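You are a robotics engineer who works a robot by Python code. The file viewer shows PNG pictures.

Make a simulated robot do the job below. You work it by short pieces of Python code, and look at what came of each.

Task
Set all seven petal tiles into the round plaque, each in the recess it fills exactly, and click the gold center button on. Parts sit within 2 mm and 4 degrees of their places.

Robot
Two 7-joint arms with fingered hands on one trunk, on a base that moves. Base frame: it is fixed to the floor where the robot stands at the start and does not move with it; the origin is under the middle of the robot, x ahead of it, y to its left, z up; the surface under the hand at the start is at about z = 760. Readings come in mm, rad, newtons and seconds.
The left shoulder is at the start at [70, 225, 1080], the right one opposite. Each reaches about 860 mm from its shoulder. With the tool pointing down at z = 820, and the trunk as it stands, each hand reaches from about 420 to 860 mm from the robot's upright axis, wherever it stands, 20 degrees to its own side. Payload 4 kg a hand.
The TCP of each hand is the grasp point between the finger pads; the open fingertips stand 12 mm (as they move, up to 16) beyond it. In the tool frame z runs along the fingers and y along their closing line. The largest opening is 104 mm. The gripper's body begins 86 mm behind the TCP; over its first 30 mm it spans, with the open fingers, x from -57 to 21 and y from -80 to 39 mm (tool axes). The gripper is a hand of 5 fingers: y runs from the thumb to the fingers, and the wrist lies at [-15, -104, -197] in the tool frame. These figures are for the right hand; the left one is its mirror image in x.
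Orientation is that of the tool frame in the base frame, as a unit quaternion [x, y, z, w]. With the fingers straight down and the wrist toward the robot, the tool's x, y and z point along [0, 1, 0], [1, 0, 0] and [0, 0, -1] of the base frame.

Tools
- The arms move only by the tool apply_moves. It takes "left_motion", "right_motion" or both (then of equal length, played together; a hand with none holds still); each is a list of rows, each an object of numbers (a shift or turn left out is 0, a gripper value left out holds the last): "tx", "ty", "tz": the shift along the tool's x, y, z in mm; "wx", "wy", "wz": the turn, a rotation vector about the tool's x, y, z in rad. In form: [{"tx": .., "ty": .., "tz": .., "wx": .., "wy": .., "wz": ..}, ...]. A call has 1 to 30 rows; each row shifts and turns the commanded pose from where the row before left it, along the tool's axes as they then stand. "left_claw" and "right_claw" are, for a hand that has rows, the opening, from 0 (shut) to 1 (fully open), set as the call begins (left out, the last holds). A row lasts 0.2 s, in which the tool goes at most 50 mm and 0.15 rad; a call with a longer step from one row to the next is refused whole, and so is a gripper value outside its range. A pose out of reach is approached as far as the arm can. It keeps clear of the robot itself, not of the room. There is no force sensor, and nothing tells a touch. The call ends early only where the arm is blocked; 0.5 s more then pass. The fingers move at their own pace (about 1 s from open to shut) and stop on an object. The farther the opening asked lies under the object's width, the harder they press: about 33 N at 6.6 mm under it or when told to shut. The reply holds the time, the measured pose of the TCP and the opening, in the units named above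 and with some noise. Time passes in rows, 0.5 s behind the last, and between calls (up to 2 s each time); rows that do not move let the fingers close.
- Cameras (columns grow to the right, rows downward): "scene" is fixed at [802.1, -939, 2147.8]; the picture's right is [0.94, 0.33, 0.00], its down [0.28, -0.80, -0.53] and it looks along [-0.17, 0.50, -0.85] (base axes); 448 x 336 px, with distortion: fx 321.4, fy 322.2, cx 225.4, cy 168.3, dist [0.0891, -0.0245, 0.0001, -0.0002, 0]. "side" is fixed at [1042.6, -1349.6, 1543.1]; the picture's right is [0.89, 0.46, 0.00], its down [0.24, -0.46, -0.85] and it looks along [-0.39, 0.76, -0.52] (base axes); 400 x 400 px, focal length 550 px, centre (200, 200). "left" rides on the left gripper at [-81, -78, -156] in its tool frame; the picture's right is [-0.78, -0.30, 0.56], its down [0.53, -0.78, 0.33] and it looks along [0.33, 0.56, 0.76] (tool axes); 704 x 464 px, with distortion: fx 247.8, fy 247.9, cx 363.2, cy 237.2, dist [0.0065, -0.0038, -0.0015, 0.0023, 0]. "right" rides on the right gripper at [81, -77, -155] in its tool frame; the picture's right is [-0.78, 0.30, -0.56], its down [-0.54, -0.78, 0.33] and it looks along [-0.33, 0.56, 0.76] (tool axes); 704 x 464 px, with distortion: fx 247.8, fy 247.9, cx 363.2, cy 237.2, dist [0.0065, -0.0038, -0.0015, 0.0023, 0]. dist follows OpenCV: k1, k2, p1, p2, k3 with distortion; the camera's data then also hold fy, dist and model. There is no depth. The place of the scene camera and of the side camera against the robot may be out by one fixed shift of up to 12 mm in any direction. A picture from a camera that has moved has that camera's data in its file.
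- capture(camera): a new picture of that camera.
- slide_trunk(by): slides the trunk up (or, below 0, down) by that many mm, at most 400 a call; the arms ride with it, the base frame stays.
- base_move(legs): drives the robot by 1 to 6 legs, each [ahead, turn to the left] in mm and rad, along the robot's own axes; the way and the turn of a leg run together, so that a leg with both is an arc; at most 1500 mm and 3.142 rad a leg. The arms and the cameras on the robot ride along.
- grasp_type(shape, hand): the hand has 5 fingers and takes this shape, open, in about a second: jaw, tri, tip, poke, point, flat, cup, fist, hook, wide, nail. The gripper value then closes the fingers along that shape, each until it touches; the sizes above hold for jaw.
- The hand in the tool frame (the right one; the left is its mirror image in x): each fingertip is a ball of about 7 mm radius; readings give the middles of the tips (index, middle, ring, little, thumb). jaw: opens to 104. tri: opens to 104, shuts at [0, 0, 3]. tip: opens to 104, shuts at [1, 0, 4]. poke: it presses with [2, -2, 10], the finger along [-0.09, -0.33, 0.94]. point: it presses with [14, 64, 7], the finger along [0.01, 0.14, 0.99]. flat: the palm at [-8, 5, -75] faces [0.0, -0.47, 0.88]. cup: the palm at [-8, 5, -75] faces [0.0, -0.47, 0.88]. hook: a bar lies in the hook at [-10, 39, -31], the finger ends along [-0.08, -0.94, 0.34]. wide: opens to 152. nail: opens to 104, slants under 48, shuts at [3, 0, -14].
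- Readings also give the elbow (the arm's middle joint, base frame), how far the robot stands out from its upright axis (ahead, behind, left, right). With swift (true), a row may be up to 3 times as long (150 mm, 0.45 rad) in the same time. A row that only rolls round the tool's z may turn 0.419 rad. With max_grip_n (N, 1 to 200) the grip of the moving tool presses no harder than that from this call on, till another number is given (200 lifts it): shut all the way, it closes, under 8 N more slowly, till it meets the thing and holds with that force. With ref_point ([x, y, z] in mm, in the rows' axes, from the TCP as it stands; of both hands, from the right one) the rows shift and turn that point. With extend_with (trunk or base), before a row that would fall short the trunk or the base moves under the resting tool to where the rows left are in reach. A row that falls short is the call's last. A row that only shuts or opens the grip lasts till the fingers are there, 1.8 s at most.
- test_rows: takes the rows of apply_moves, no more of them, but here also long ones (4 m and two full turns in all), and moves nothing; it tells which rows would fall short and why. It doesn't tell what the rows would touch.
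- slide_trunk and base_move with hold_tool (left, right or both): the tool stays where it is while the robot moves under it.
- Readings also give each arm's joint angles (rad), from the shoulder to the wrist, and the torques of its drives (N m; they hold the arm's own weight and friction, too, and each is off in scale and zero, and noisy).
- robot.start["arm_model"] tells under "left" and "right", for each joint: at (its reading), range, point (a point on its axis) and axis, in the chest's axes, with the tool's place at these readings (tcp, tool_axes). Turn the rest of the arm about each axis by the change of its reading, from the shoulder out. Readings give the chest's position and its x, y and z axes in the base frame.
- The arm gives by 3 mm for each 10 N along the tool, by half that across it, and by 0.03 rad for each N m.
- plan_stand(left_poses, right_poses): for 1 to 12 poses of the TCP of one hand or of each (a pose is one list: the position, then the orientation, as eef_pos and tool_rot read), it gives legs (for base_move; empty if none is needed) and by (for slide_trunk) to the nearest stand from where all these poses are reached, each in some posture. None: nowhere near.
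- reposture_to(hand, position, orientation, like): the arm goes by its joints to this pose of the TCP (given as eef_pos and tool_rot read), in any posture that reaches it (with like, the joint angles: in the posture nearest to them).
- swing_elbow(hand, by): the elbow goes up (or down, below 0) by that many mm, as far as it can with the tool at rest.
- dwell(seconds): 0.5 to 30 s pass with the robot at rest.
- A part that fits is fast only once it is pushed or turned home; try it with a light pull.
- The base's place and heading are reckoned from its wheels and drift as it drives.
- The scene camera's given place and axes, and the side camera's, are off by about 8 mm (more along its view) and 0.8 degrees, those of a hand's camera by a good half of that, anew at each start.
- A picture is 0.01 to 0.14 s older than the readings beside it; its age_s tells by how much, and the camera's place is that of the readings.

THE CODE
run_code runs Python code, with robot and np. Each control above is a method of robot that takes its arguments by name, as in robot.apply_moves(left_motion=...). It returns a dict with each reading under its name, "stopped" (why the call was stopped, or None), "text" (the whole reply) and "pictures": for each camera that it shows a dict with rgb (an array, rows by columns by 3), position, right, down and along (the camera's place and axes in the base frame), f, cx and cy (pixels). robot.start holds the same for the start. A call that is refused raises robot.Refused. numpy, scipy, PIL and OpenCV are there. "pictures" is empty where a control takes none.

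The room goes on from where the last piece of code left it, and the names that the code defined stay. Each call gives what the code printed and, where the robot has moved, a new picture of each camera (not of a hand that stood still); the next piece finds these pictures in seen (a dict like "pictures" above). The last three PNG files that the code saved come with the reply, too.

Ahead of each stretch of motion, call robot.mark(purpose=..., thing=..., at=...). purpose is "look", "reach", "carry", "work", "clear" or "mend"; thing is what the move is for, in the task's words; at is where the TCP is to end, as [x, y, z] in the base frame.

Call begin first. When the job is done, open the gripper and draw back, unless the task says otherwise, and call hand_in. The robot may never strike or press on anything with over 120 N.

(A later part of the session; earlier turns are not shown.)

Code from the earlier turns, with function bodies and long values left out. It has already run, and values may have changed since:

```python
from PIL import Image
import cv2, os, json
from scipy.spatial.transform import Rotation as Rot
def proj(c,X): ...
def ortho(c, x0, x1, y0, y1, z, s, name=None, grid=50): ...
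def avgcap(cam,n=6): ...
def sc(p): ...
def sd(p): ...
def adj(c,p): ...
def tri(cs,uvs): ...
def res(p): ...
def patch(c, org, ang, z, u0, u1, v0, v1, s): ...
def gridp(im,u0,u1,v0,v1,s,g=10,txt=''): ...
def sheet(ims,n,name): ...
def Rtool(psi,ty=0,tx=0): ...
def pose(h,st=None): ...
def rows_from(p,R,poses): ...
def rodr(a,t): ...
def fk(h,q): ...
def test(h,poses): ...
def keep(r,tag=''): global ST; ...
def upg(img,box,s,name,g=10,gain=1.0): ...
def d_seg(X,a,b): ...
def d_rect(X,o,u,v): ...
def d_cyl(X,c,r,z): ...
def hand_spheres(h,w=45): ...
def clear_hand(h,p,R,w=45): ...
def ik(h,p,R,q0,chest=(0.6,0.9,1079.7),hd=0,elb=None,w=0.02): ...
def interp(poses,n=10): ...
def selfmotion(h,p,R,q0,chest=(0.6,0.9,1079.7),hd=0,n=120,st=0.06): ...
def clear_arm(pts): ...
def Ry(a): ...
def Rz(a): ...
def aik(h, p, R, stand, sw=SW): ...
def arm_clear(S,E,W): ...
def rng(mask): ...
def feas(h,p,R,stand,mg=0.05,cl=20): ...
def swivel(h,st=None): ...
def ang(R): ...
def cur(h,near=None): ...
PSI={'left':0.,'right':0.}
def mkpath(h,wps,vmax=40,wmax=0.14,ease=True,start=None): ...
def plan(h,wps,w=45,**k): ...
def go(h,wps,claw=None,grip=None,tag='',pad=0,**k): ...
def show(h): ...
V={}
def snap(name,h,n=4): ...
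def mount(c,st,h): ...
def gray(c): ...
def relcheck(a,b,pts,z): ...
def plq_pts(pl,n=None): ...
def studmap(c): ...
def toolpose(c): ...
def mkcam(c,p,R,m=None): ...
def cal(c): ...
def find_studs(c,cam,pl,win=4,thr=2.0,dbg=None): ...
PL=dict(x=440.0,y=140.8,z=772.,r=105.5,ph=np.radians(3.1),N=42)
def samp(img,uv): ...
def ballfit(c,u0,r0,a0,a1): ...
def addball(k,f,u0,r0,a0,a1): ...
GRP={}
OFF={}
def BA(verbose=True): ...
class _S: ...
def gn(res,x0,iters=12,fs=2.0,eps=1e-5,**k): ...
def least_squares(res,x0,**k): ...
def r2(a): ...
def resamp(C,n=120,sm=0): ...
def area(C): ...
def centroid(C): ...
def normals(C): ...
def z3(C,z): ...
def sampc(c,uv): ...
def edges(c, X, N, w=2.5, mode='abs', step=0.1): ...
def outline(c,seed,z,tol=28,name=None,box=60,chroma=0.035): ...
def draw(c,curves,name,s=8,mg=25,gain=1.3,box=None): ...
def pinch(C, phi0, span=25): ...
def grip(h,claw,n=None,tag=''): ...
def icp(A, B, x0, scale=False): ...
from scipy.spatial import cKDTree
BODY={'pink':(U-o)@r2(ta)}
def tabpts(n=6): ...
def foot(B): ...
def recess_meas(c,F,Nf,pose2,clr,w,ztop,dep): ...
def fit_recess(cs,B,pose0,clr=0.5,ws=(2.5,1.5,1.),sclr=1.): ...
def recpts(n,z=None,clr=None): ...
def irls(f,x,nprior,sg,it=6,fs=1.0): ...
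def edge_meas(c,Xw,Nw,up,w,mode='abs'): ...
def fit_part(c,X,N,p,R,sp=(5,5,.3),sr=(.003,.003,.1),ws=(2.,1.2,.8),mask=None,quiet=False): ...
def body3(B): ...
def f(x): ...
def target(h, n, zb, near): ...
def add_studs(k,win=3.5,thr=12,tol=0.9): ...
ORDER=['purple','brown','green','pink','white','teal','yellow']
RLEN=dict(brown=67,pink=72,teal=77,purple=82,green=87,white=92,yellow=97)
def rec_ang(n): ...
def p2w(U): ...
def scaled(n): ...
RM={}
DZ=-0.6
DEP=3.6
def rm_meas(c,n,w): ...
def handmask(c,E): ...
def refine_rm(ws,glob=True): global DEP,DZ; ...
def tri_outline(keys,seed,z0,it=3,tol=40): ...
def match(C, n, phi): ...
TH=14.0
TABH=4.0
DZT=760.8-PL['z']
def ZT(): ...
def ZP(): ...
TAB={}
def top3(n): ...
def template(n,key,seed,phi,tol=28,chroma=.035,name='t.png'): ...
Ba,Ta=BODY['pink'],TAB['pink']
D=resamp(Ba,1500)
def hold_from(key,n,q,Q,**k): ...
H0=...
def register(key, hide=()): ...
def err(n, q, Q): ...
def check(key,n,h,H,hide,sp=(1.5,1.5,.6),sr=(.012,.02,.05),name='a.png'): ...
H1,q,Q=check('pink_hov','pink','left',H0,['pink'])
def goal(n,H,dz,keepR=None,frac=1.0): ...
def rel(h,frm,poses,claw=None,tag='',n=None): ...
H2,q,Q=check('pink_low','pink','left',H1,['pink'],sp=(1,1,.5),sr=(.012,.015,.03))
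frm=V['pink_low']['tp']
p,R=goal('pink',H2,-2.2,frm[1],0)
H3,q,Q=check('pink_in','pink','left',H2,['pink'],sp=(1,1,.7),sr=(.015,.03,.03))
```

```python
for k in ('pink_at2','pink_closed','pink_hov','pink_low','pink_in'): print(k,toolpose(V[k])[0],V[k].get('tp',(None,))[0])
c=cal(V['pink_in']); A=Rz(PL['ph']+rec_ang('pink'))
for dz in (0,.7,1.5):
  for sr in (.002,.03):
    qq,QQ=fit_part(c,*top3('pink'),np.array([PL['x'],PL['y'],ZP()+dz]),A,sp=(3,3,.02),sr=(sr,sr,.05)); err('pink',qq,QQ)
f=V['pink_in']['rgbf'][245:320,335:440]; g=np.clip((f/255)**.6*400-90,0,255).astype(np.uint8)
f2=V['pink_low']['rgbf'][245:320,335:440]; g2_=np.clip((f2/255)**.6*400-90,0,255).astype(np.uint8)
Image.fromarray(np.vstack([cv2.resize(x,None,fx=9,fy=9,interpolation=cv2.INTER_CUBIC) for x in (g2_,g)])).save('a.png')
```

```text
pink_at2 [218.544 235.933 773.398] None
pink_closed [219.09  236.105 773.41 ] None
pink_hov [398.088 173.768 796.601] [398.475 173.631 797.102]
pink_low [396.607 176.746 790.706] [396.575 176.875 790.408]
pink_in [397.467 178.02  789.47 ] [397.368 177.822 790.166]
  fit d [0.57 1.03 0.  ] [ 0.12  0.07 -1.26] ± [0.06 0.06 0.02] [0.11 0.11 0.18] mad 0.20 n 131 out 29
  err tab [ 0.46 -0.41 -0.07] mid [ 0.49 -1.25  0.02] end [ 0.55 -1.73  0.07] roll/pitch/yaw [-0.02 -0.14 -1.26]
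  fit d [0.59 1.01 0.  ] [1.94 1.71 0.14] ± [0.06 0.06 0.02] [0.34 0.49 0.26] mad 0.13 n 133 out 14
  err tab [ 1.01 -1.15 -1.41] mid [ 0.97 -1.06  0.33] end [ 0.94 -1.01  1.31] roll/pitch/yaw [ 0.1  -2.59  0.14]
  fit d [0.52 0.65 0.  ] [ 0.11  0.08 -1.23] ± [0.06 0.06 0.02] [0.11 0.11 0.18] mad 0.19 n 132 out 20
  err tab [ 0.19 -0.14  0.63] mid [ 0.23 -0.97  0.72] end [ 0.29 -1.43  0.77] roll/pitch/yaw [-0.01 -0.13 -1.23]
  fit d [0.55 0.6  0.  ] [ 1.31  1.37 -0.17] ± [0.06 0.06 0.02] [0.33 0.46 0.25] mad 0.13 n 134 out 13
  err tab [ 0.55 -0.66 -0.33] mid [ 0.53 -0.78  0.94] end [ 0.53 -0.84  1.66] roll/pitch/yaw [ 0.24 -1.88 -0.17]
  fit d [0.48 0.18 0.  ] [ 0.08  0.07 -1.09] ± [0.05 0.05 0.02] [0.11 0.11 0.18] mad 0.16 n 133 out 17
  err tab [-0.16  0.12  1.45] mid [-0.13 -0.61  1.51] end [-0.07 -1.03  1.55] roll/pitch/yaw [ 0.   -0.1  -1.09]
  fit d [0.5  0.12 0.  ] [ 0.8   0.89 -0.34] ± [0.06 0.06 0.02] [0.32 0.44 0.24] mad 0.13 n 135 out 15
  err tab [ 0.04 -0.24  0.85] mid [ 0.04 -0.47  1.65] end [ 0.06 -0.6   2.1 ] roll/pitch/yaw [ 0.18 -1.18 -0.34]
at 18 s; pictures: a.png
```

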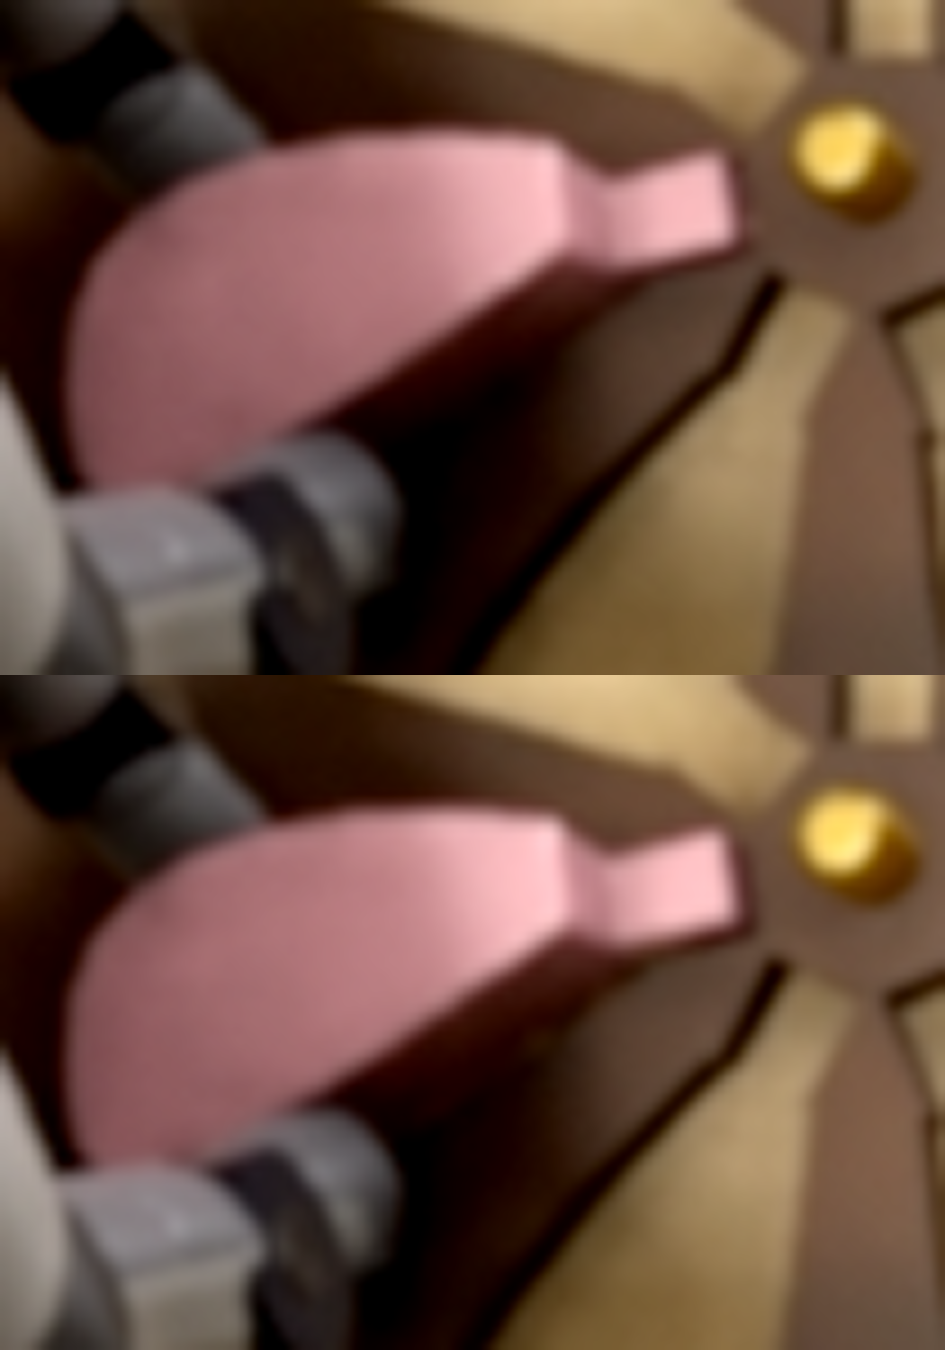

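```python
frm=V['pink_in']['tp']; p,R=frm; d=A@np.array([-.7,1.0,0])
r=rel('left',frm,[(p+d*.5+(0,0,2.6),R),(p+d+(0,0,2.6),R),(p+d+(0,0,2.4),R),(p+d+(0,0,1.2),R),(p+d+(0,0,0),R)],tag='in pink2'); snap('pink_in2','left',6)
Hc=(H3[0]+np.array([.6,.6,1.2]),H3[1])
H4,q,Q=check('pink_in2','pink','left',Hc,['pink'],sp=(1,1,.5),sr=(.015,.03,.03)); print(V['pink_in2']['tp'][0]-p)
```

```text
t 19.3 left [398.   177.7  789.1   53.74  -1.49  -0.25] grip 24.3 idx [ 0.5 16.9  3.5] thumb [  1.6 -19.8   2.3] swivel -3 [83.] ['table'] q [-0.131, 0.012, -0.414, 2.04, -0.674, -1.688, 1.192] tau [2.5, -2.57, 0.43, 3.99, -0.2, 0.38, 0.04] chest [-0.9, -0.4, 1230.2]
pink_in2 35 studs rms 0.19 [ 0.629  0.236  0.74  -0.002  0.003  0.001]
  view shift [-0.11 -0.14  0.7 ] [-0.04  0.09  0.06]
  fit d [ 0.1  -0.33  0.38] [0.67 0.55 0.16] ± [0.06 0.22 0.36] [0.4  0.5  0.28] mad 0.15 n 134 out 13
  err tab [ 0.59 -0.71 -0.62] mid [ 0.57 -0.83  0.82] end [ 0.56 -0.9   1.65] roll/pitch/yaw [ 0.33 -2.14 -0.17]
[ 0.113 -0.054 -0.012]
at 19 s; pictures: scene, side, a.png
```

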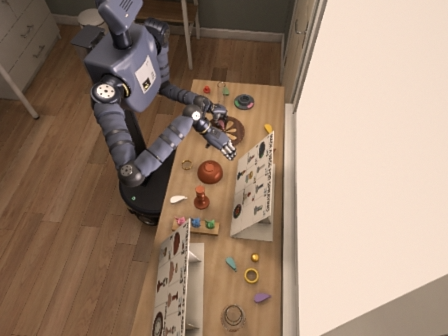

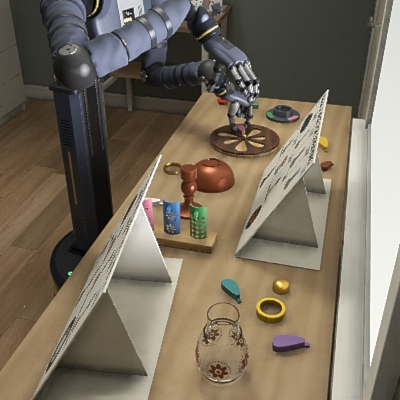

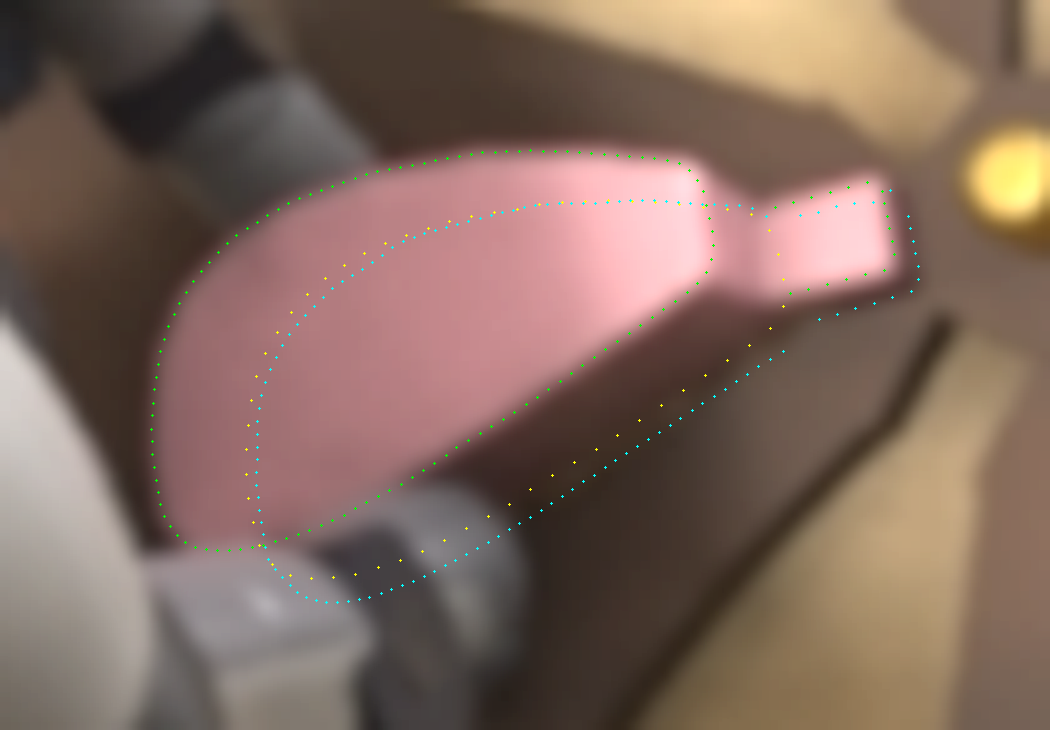

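```python
frm=V['pink_in2']['tp']; p,R=frm
r=rel('left',frm,[(p+(0,0,4.8),R),(p+(0,0,4.8),R)],tag='up pink'); snap('pink_up','left',6)
H5,q,Q=check('pink_up','pink','left',H4,['pink'],sp=(1,1,.3),sr=(.01,.02,.03)); print(V['pink_up']['tp'][0]-p)
def contrast(keys,box,name,s=9):
    Image.fromarray(np.vstack([cv2.resize(np.clip((V[k]['rgbf'][box[1]:box[3],box[0]:box[2]]/255)**.6*400-90,0,255).astype(np.uint8),None,fx=s,fy=s,interpolation=cv2.INTER_CUBIC) for k in keys])).save(name)
contrast(['pink_in2','pink_up'],(335,245,440,320),'b.png')
```

```text
t 19.8 left [398.1  177.8  789.6   53.64  -1.16  -0.14] grip 24.3 idx [ 0.5 16.9  3.5] thumb [  1.6 -19.8   2.3] swivel -3 [82.] ['table'] q [-0.131, 0.01, -0.414, 2.044, -0.674, -1.693, 1.189] tau [4.62, -2.79, 0.63, 6.11, -0.9, 0.4, 0.01] chest [1.2, 0.4, 1230.1]
pink_up 35 studs rms 0.19 [0.32  0.336 0.528 0.    0.002 0.002]
  view shift [-0.31  0.32  0.71] [0.03 0.03 0.09]
  fit d [ 0.03 -0.01  0.05] [-0.07 -0.28  0.11] ± [0.06 0.16 0.25] [0.33 0.46 0.26] mad 0.12 n 135 out 17
  err tab [ 0.58 -0.92 -0.09] mid [ 0.56 -0.96  1.28] end [ 0.55 -0.99  2.07] roll/pitch/yaw [ 0.38 -2.03 -0.06]
[0.084 0.122 0.45 ]
at 20 s; pictures: scene, side, a.png, b.png
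```

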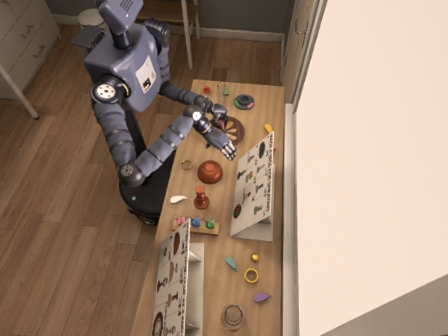

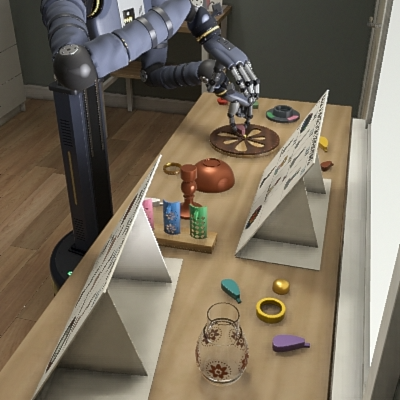

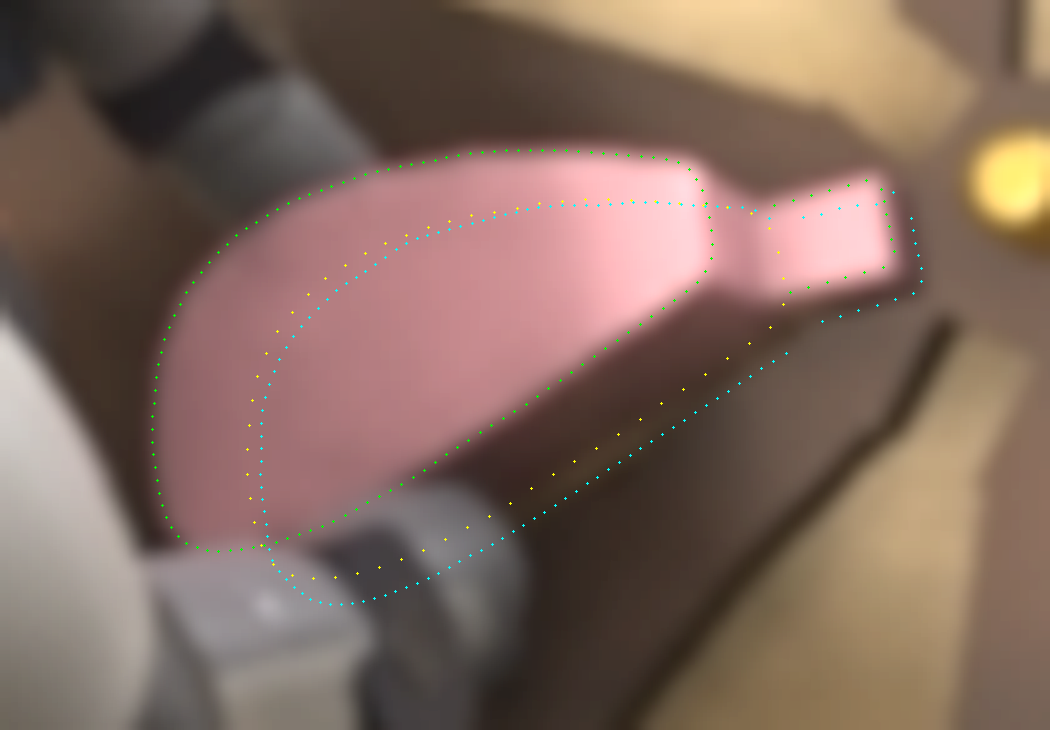

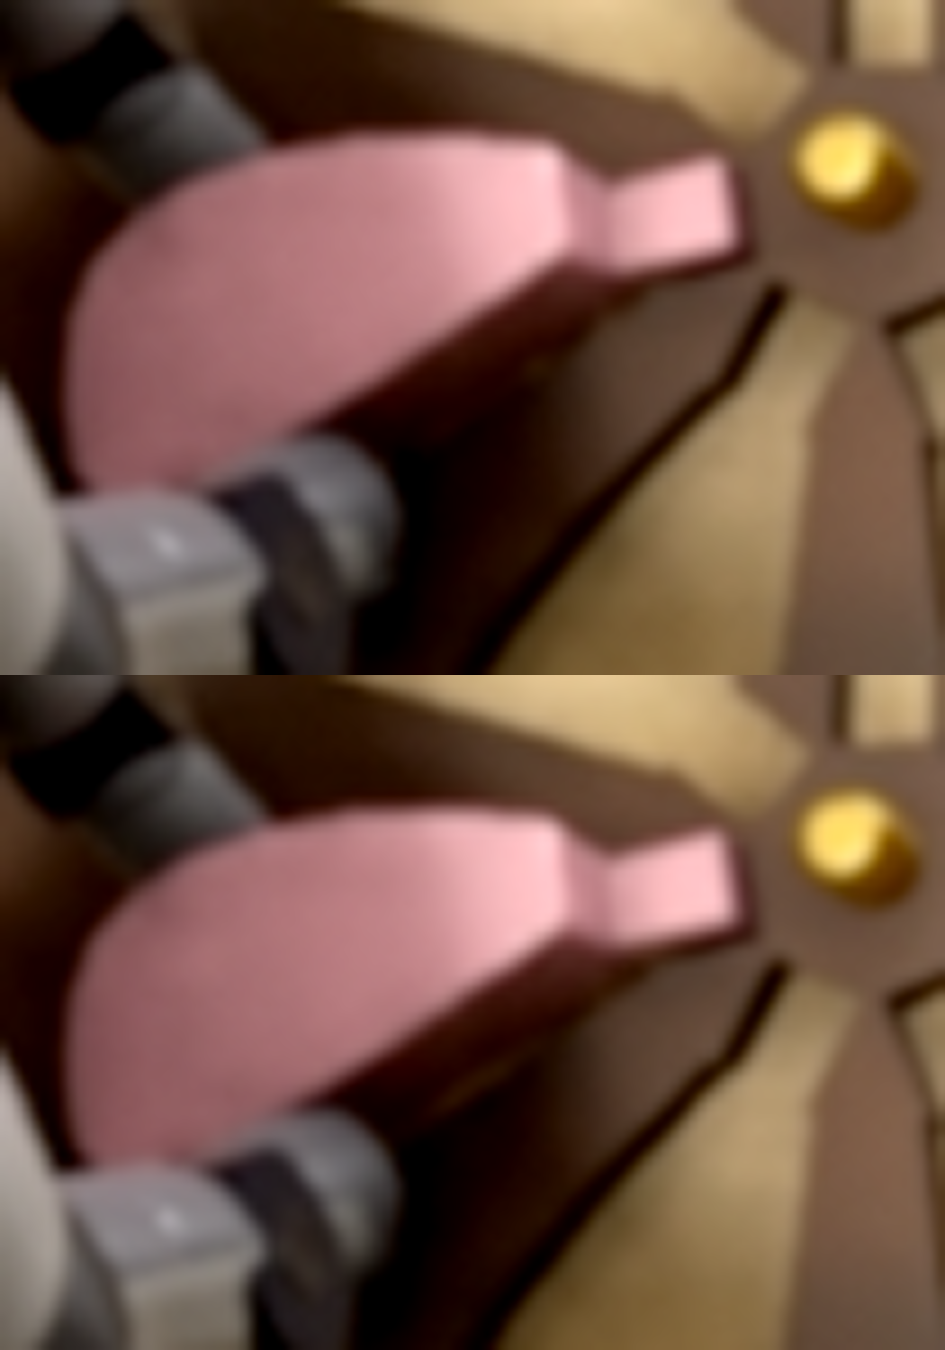

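```python
frm=V['pink_up']['tp']; p,R=frm; d=A@np.array([-.7,1.1,0])
r=rel('left',frm,[(p+d+(0,0,1.),R)],tag='shift pink'); snap('pink_sh','left',6)
H6,q,Q=check('pink_sh','pink','left',H5,['pink'],sp=(1,1,.3),sr=(.01,.02,.03)); print(d,V['pink_sh']['tp'][0]-p)
contrast(['pink_up','pink_sh'],(335,245,440,320),'b.png')
```

```text
t 20.3 left [398.   176.1  790.1   53.64  -1.27  -0.18] grip 24.4 idx [ 0.5 16.9  3.5] thumb [ -0.3 -18.8   2.3] swivel -4 [83.] ['table'] q [-0.131, 0.009, -0.417, 2.046, -0.677, -1.696, 1.189] tau [4.28, -3.25, 0.89, 6.72, -0.79, 0.32, 0.05] chest [0.9, 0.2, 1230.2]
pink_sh 35 studs rms 0.17 [-0.454  0.404  1.084 -0.     0.001  0.001]
  view shift [-0.78  0.33  1.22] [ 0.03 -0.01  0.06]
  fit d [ 0.19  0.02 -0.02] [-0.14 -0.11  0.22] ± [0.06 0.16 0.25] [0.33 0.45 0.26] mad 0.14 n 135 out 17
  err tab [-0.3   0.21  1.07] mid [-0.33  0.31  2.35] end [-0.35  0.37  3.08] roll/pitch/yaw [ 0.34 -1.89  0.16]
[-0.41  -1.238  0.   ] [-0.622 -1.477  1.116]
at 20 s; pictures: scene, side, a.png, b.png
```

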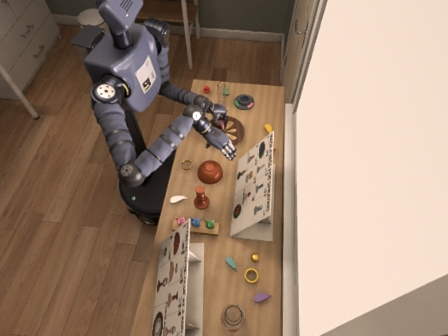

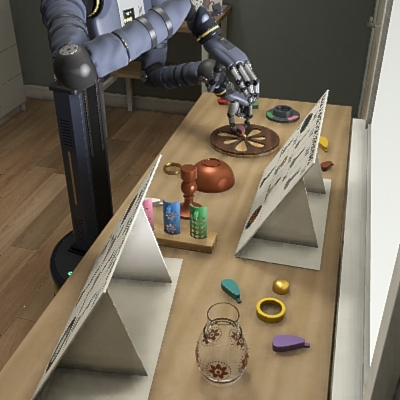

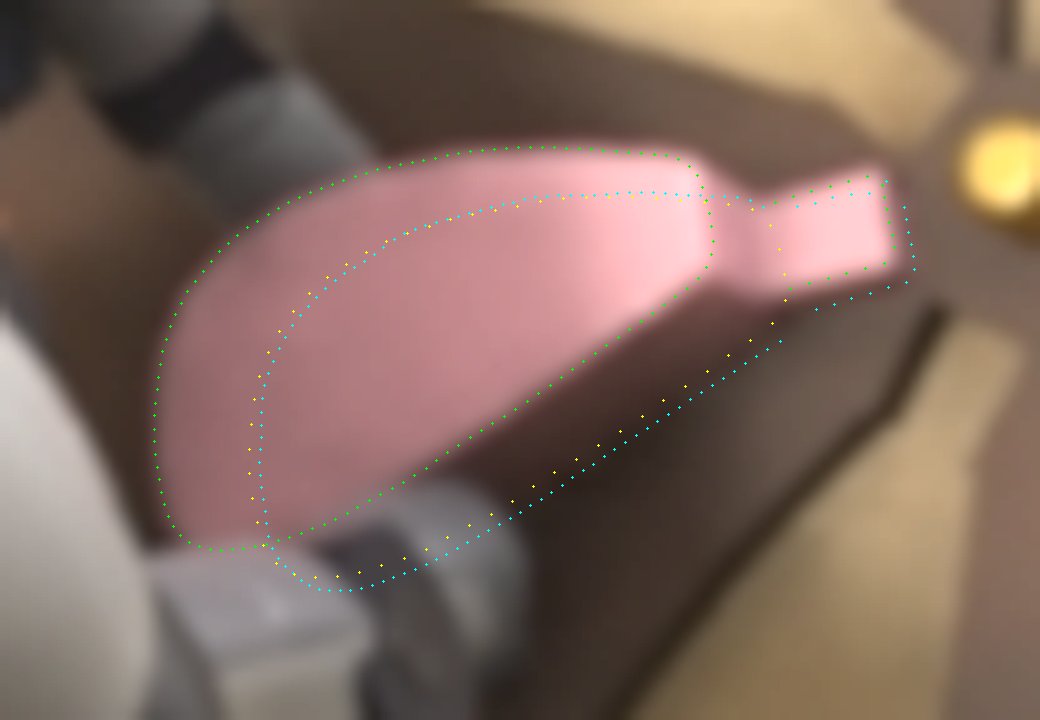

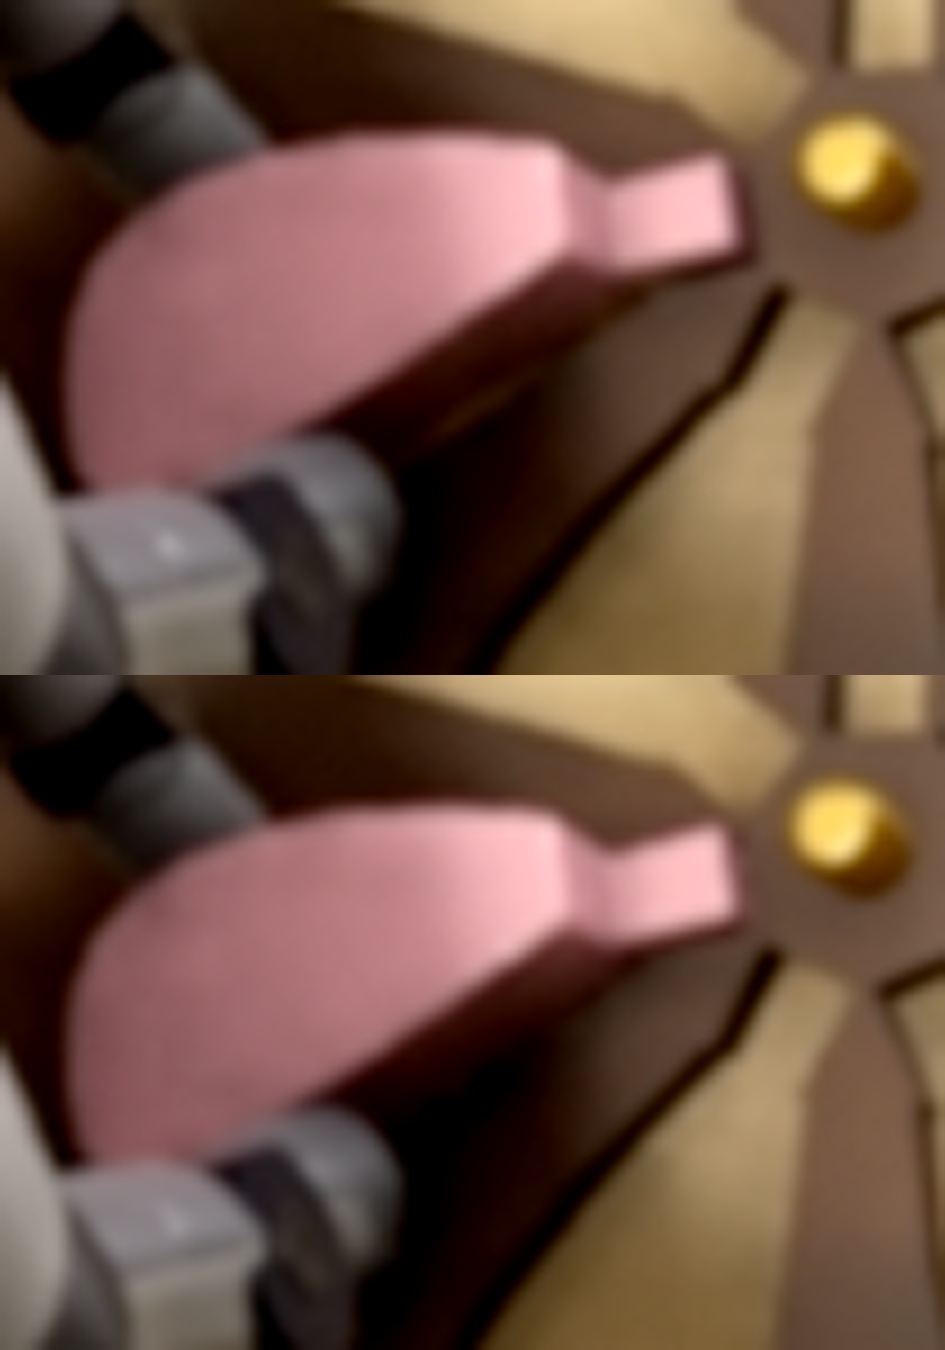

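```python
frm=V['pink_sh']['tp']; p,R=frm
r=rel('left',frm,[(p-(0,0,2.5),R),(p-(0,0,5),R)],tag='in pink3'); snap('pink_in3','left',6)
H7,q,Q=check('pink_in3','pink','left',H6,['pink'],sp=(1,1,.3),sr=(.01,.02,.03)); print(V['pink_in3']['tp'][0]-p)
```

```text
t 21.0 left [397.2  176.1  789.9   53.63  -1.45  -0.36] grip 23.7 idx [ 0.5 16.9  3.5] thumb [ -0.9 -19.6   2.8] swivel -3 [82.] ['table'] q [-0.133, 0.009, -0.415, 2.039, -0.677, -1.686, 1.194] tau [2.86, -2.78, 0.86, 4.42, -0.16, 0.08, -0.03] chest [-0.1, -0.7, 1229.3]
pink_in3 35 studs rms 0.17 [ 0.568 -0.06   0.189 -0.     0.003  0.   ]
  view shift [-0.04 -0.11  0.33] [0.03 0.08 0.01]
  fit d [ 0.66  0.47 -0.17] [-0.66 -1.36  1.92] ± [0.06 0.17 0.26] [0.32 0.46 0.27] mad 0.12 n 136 out 25
  err tab [-1.   -1.87  0.39] mid [-1.1  -0.48  0.54] end [-1.22  0.31  0.61] roll/pitch/yaw [-0.44 -0.26  2.08]
[ 0.235 -0.219 -1.487]
at 21 s; pictures: scene, side, a.png
```

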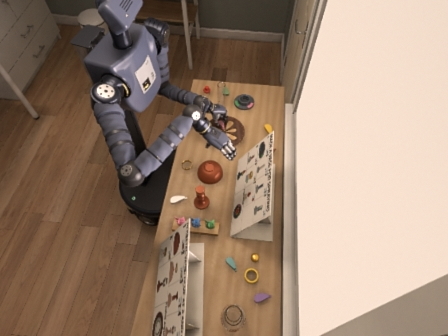

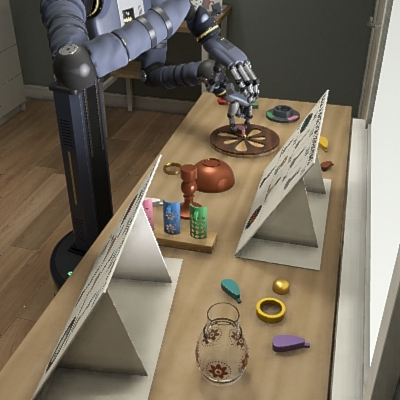

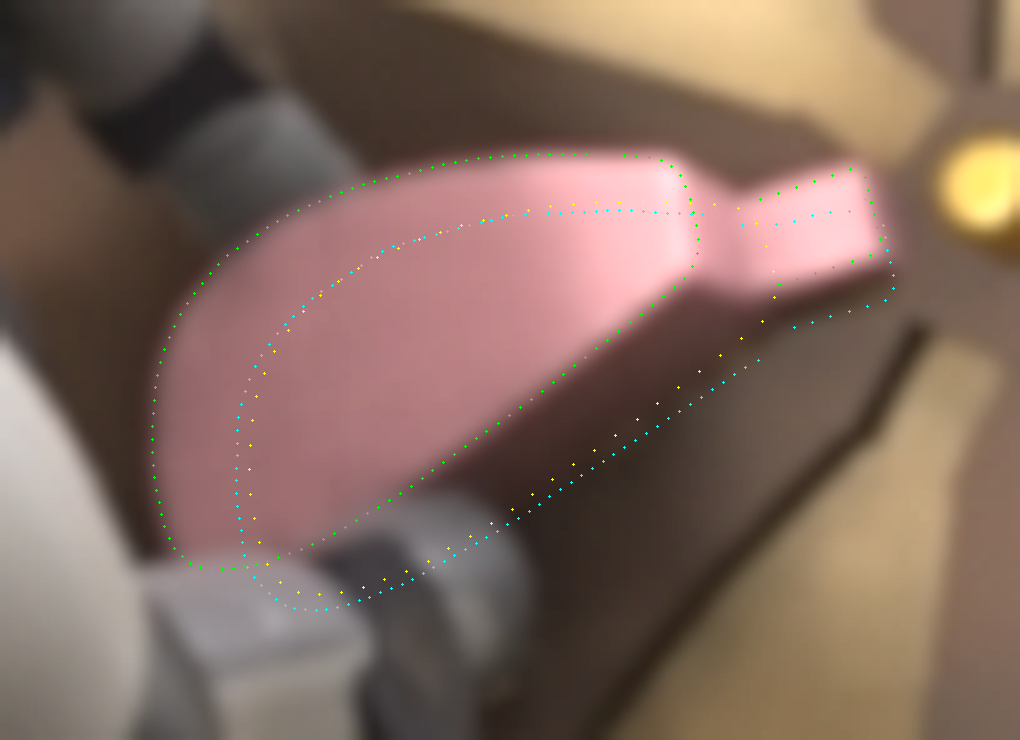

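```python
keys=['pink_closed','pink_hov','pink_low','pink_in','pink_in2','pink_up','pink_sh','pink_in3']
g=lambda k:(np.log(V[k]['rgbf'].mean(2)+8)*100).astype(np.float32)
def shift(k0,k1,c0,r=7):
    a=g(k0); b=g(k1); x,y=c0; T=a[y-r:y+r+1,x-r:x+r+1]; M=np.array([[1,0,3],[0,1,3]],np.float32)
    try: _,M=cv2.findTransformECC(T,b[y-r-3:y+r+4,x-r-3:x+r+4].copy(),M,cv2.MOTION_TRANSLATION,(3,50,1e-5),None,1); return (M[:,2]-3).round(2).tolist()
    except Exception as e: return None
for k in keys: print(k,'thumb joint',shift('pink_low',k,(366,308)),'thumb mid',shift('pink_low',k,(345,322)),'index joint',shift('pink_low',k,(346,249)),'index knuckle',shift('pink_low',k,(330,233)),'palm',shift('pink_low',k,(270,265)),'tab',shift('pink_low',k,(410,268),6))
ims=[cv2.resize(np.clip((V[k]['rgbf'][230:345,320:440]/255)**.6*400-70,0,255).astype(np.uint8),None,fx=5,fy=5,interpolation=cv2.INTER_CUBIC) for k in ['pink_low','pink_in2','pink_sh','pink_in3']]
sheet(ims,2,'a.png')
```

```text
pink_closed thumb joint [-0.4300000071525574, 0.6100000143051147] thumb mid [0.019999999552965164, -0.7099999785423279] index joint [-0.550000011920929, 0.6899999976158142] index knuckle [-1.159999966621399, 1.8799999952316284] palm [0.46000000834465027, 1.25] tab [-1.0299999713897705, -0.47999998927116394]
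pink_hov thumb joint [-0.05000000074505806, 0.03999999910593033] thumb mid [-0.009999999776482582, 0.05000000074505806] index joint [-0.12999999523162842, 0.10999999940395355] index knuckle [-0.0, -0.029999999329447746] palm [-0.09000000357627869, 0.11999999731779099] tab [0.3400000035762787, 0.019999999552965164]
pink_low thumb joint [0.0, 0.0] thumb mid [0.0, 0.0] index joint [0.0, 0.0] index knuckle [0.0, 0.0] palm [0.0, 0.0] tab [0.0, 0.0]
pink_in thumb joint [-0.10000000149011612, 0.11999999731779099] thumb mid [-0.07999999821186066, 0.14000000059604645] index joint [-0.15000000596046448, 0.12999999523162842] index knuckle [-0.029999999329447746, 0.029999999329447746] palm [0.019999999552965164, -0.05000000074505806] tab [0.07000000029802322, 0.2800000011920929]
pink_in2 thumb joint [-0.17000000178813934, 0.23000000417232513] thumb mid [-0.17000000178813934, 0.20000000298023224] index joint [-0.17000000178813934, 0.1599999964237213] index knuckle [-0.03999999910593033, 0.07000000029802322] palm [0.0, -0.05999999865889549] tab [0.009999999776482582, 0.46000000834465027]
pink_up thumb joint [-0.15000000596046448, 0.17000000178813934] thumb mid [-0.09000000357627869, -0.009999999776482582] index joint [-0.10999999940395355, 0.10999999940395355] index knuckle [-0.07999999821186066, 0.019999999552965164] palm [0.0, -0.03999999910593033] tab [0.05999999865889549, 0.3799999952316284]
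pink_sh thumb joint [0.05000000074505806, -0.10000000149011612] thumb mid [0.009999999776482582, 0.05000000074505806] index joint [-0.03999999910593033, 0.07000000029802322] index knuckle [-0.05000000074505806, 0.009999999776482582] palm [0.0, -0.019999999552965164] tab [0.15000000596046448, -0.15000000596046448]
pink_in3 thumb joint [0.949999988079071, -1.0099999904632568] thumb mid [0.49000000953674316, -0.8899999856948853] index joint [-0.07999999821186066, -0.029999999329447746] index knuckle [-0.019999999552965164, -0.019999999552965164] palm [-0.07000000029802322, -0.019999999552965164] tab [-0.28999999165534973, -2.799999952316284]
at 21 s; pictures: a.png
```

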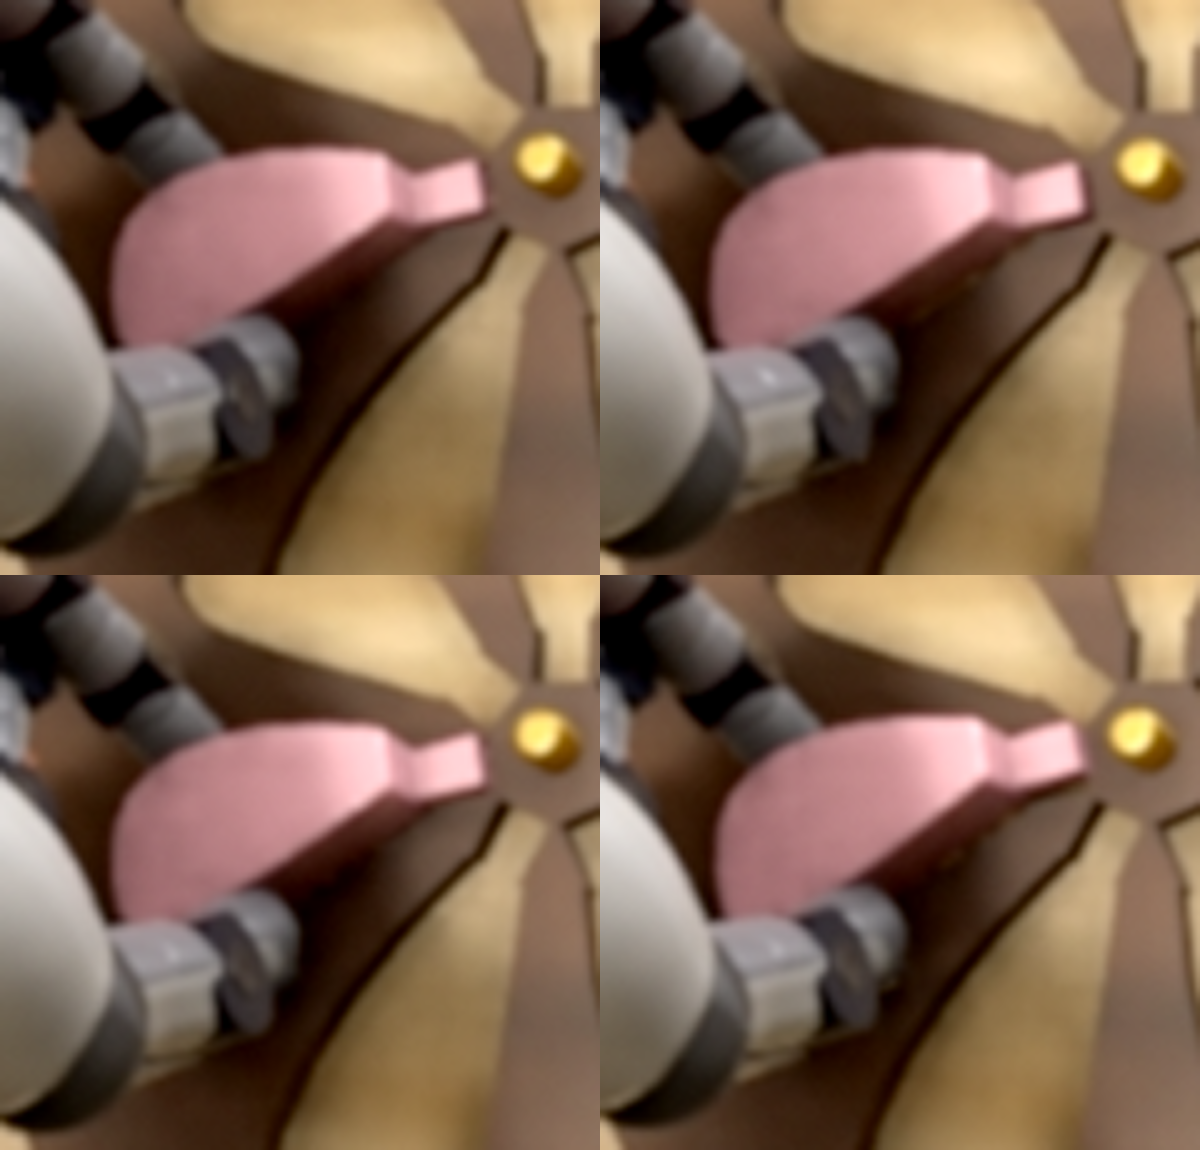

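```python
frm=V['pink_in3']['tp']; p,R=frm
robot.mark(purpose='mend',thing='pink petal tile',at=[397.,177.,787.])
r=rel('left',frm,[(p+(0,0,5.8),R)],tag='up pink2'); snap('pink_up2','left',6)
H8,q,Q=check('pink_up2','pink','left',H7,['pink'],sp=(1,1,.3),sr=(.012,.025,.04)); print(V['pink_up2']['tp'][0]-p)
k='pink_up2'; print(k,'thumb joint',shift('pink_low',k,(366,308)),'thumb mid',shift('pink_low',k,(345,322)),'index joint',shift('pink_low',k,(346,249)),'tab',shift('pink_low',k,(410,268),6))
```

```text
t 21.4 left [396.4  176.1  791.7   53.64  -1.16  -0.14] grip 22.9 idx [ 0.7 16.8  3.9] thumb [ -0.9 -19.6   2.8] swivel -2 [81.] ['table'] q [-0.127, 0.017, -0.428, 2.046, -0.67, -1.705, 1.199] tau [4.5, -2.17, 0.42, 6.12, -0.83, 0.28, 0.09] chest [-0.2, -0.0, 1228.8]
pink_up2 35 studs rms 0.16 [ 0.805 -0.329  0.01  -0.001  0.003  0.001]
  view shift [ 0.13 -0.47  0.08] [-0.    0.08  0.03]
  fit d [-0.22 -0.4   0.06] [ 0.55  0.77 -1.25] ± [0.06 0.17 0.26] [0.34 0.47 0.27] mad 0.12 n 132 out 22
  err tab [-1.35  0.14  1.49] mid [-1.39  0.7   2.37] end [-1.44  1.02  2.87] roll/pitch/yaw [-0.   -1.32  0.84]
[-0.385 -0.8    1.671]
pink_up2 thumb joint [0.41999998688697815, -1.2300000190734863] thumb mid [0.2800000011920929, -1.4800000190734863] index joint [-0.20000000298023224, -0.05000000074505806] tab [0.2199999988079071, -1.5499999523162842]
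at 21 s; pictures: scene, side, a.png
```

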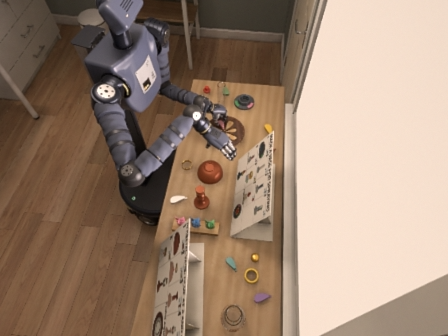

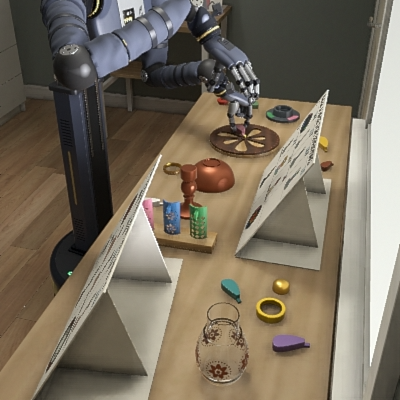

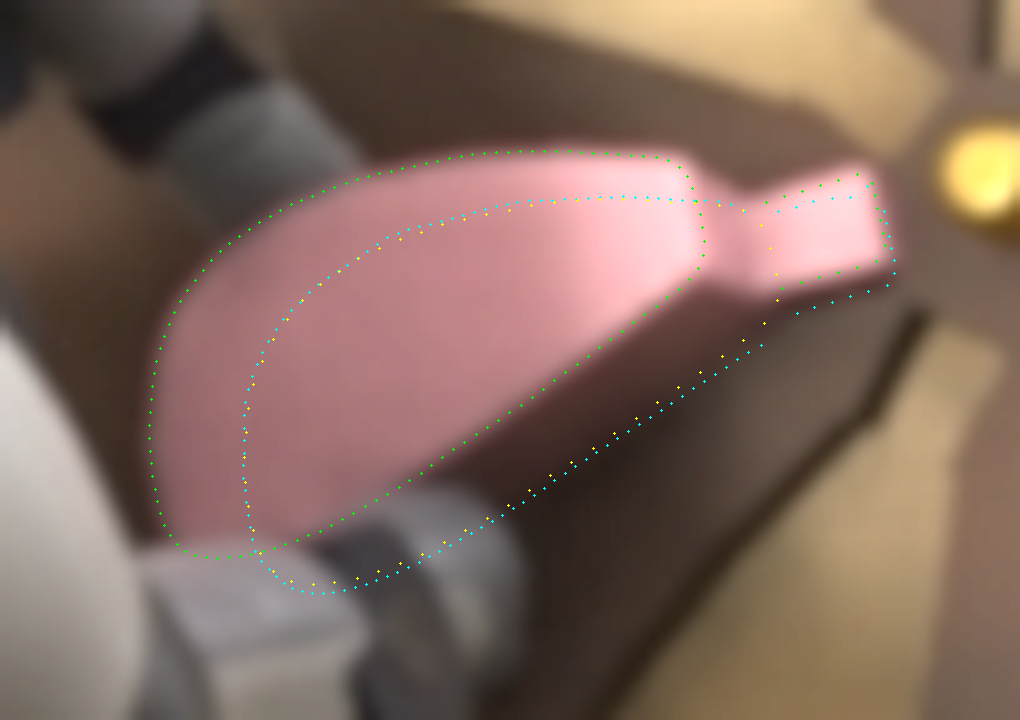

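```python
H8b=(H8[0]+np.array([.17,.17,.35]),H8[1])
frm=V['pink_up2']['tp']; p,R=goal('pink',H8b,0.6,frm[1],0); print(p-frm[0])
r=rel('left',frm,[(p,R)],tag='low pink2'); snap('pink_low2','left',6)
H9,q,Q=check('pink_low2','pink','left',H8b,['pink'],sp=(1,1,.2),sr=(.012,.025,.04)); print(V['pink_low2']['tp'][0]-p)
k='pink_low2'; print(k,'thumb joint',shift('pink_low',k,(366,308)),'thumb mid',shift('pink_low',k,(345,322)),'index joint',shift('pink_low',k,(346,249)),'tab',shift('pink_low',k,(410,268),6))
```

```text
[-0.244  1.335 -1.286]
t 22.1 left [396.9  176.7  791.    52.8   -1.23  -0.29] grip 22.9 idx [ 0.7 16.8  3.9] thumb [ -0.5 -18.6   3.1] swivel -3 [81.] ['table'] q [-0.129, 0.026, -0.426, 2.047, -0.661, -1.695, 1.19] tau [3.79, -1.4, 0.82, 6.49, -0.71, 0.47, -0.01] chest [-0.7, -0.0, 1228.9]
pink_low2 35 studs rms 0.16 [ 1.018  0.968 -0.018 -0.001  0.003  0.002]
  view shift [0.29 0.79 0.04] [0.   0.06 0.09]
  fit d [-0.03 -0.08  0.05] [ 0.36  0.32 -0.09] ± [0.06 0.13 0.19] [0.33 0.48 0.27] mad 0.11 n 133 out 24
  err tab [ 0.51 -0.46 -0.27] mid [ 0.49 -0.47  1.  ] end [ 0.47 -0.48  1.72] roll/pitch/yaw [-0.04 -1.91 -0.03]
[0.149 0.644 0.17 ]
pink_low2 thumb joint [0.30000001192092896, -1.2200000286102295] thumb mid [0.18000000715255737, -1.3899999856948853] index joint [-0.2199999988079071, -0.14000000059604645] tab [0.009999999776482582, -1.190000057220459]
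at 22 s; pictures: scene, side, a.png
```

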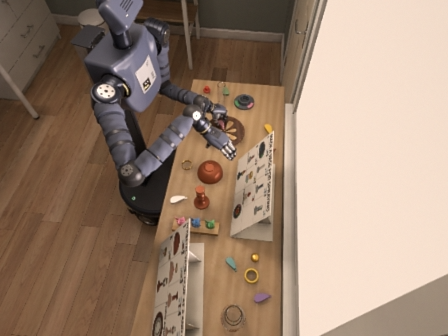

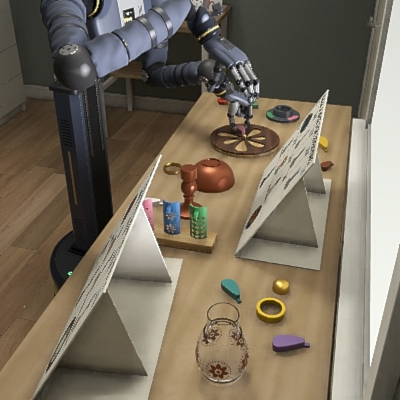

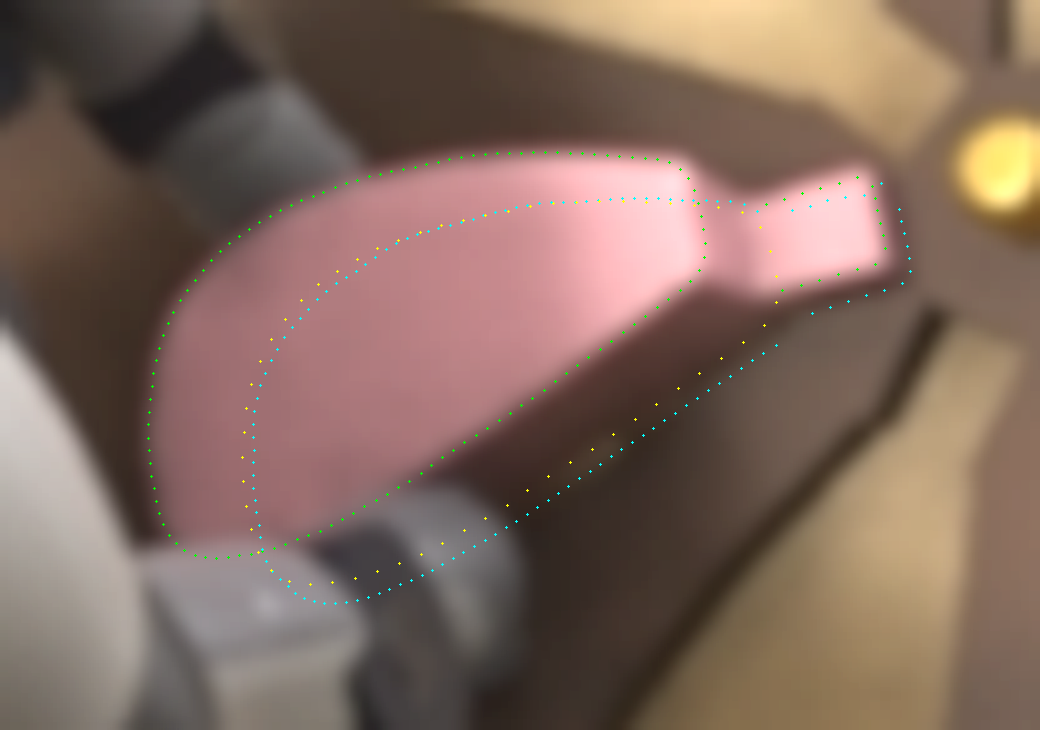

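```python
frm=V['pink_low2']['tp']; p,R=frm; d=A@np.array([-.35,.45,0])
r=rel('left',frm,[(p+d,R),(p+d-(0,0,1),R),(p+d-(0,0,2),R)],tag='in pink4'); snap('pink_in4','left',6)
H10,q,Q=check('pink_in4','pink','left',H9,['pink'],sp=(1,1,.2),sr=(.012,.025,.04)); print(d,V['pink_in4']['tp'][0]-p,V['pink_in4']['tp'][0])
k='pink_in4'; print(k,'thumb joint',shift('pink_low',k,(366,308)),'thumb mid',shift('pink_low',k,(345,322)),'index joint',shift('pink_low',k,(346,249)),'tab',shift('pink_low',k,(410,268),6))
```

```text
t 23.0 left [396.7  176.9  789.8   52.8   -1.23  -0.29] grip 22.9 idx [-0.1 18.4  3.8] thumb [ -0.5 -18.6   3.1] swivel -2 [83.] ['table'] q [-0.131, 0.026, -0.426, 2.046, -0.661, -1.693, 1.192] tau [3.8, -2.7, 1.13, 5.42, -0.48, 0.23, -0.02] chest [-0.0, -1.1, 1230.4]
pink_in4 35 studs rms 0.18 [ 0.686  0.294  0.494 -0.     0.002  0.001]
  view shift [0.15 0.21 0.57] [-0.    0.05  0.03]
  fit d [-0.04  0.09  0.02] [ 0.16 -0.19  0.05] ± [0.06 0.13 0.19] [0.33 0.47 0.27] mad 0.13 n 132 out 18
  err tab [ 0.25  0.26 -0.48] mid [0.23 0.24 0.73] end [0.22 0.23 1.41] roll/pitch/yaw [-0.29 -1.83 -0.03]
[-0.128 -0.556  0.   ] [-0.395 -0.749 -0.297] [396.302 176.623 790.491]
pink_in4 thumb joint [0.23999999463558197, -1.2899999618530273] thumb mid [0.10999999940395355, -1.2999999523162842] index joint [-0.20000000298023224, -0.11999999731779099] tab [-0.12999999523162842, -1.1799999475479126]
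at 23 s; pictures: scene, side, a.png
```

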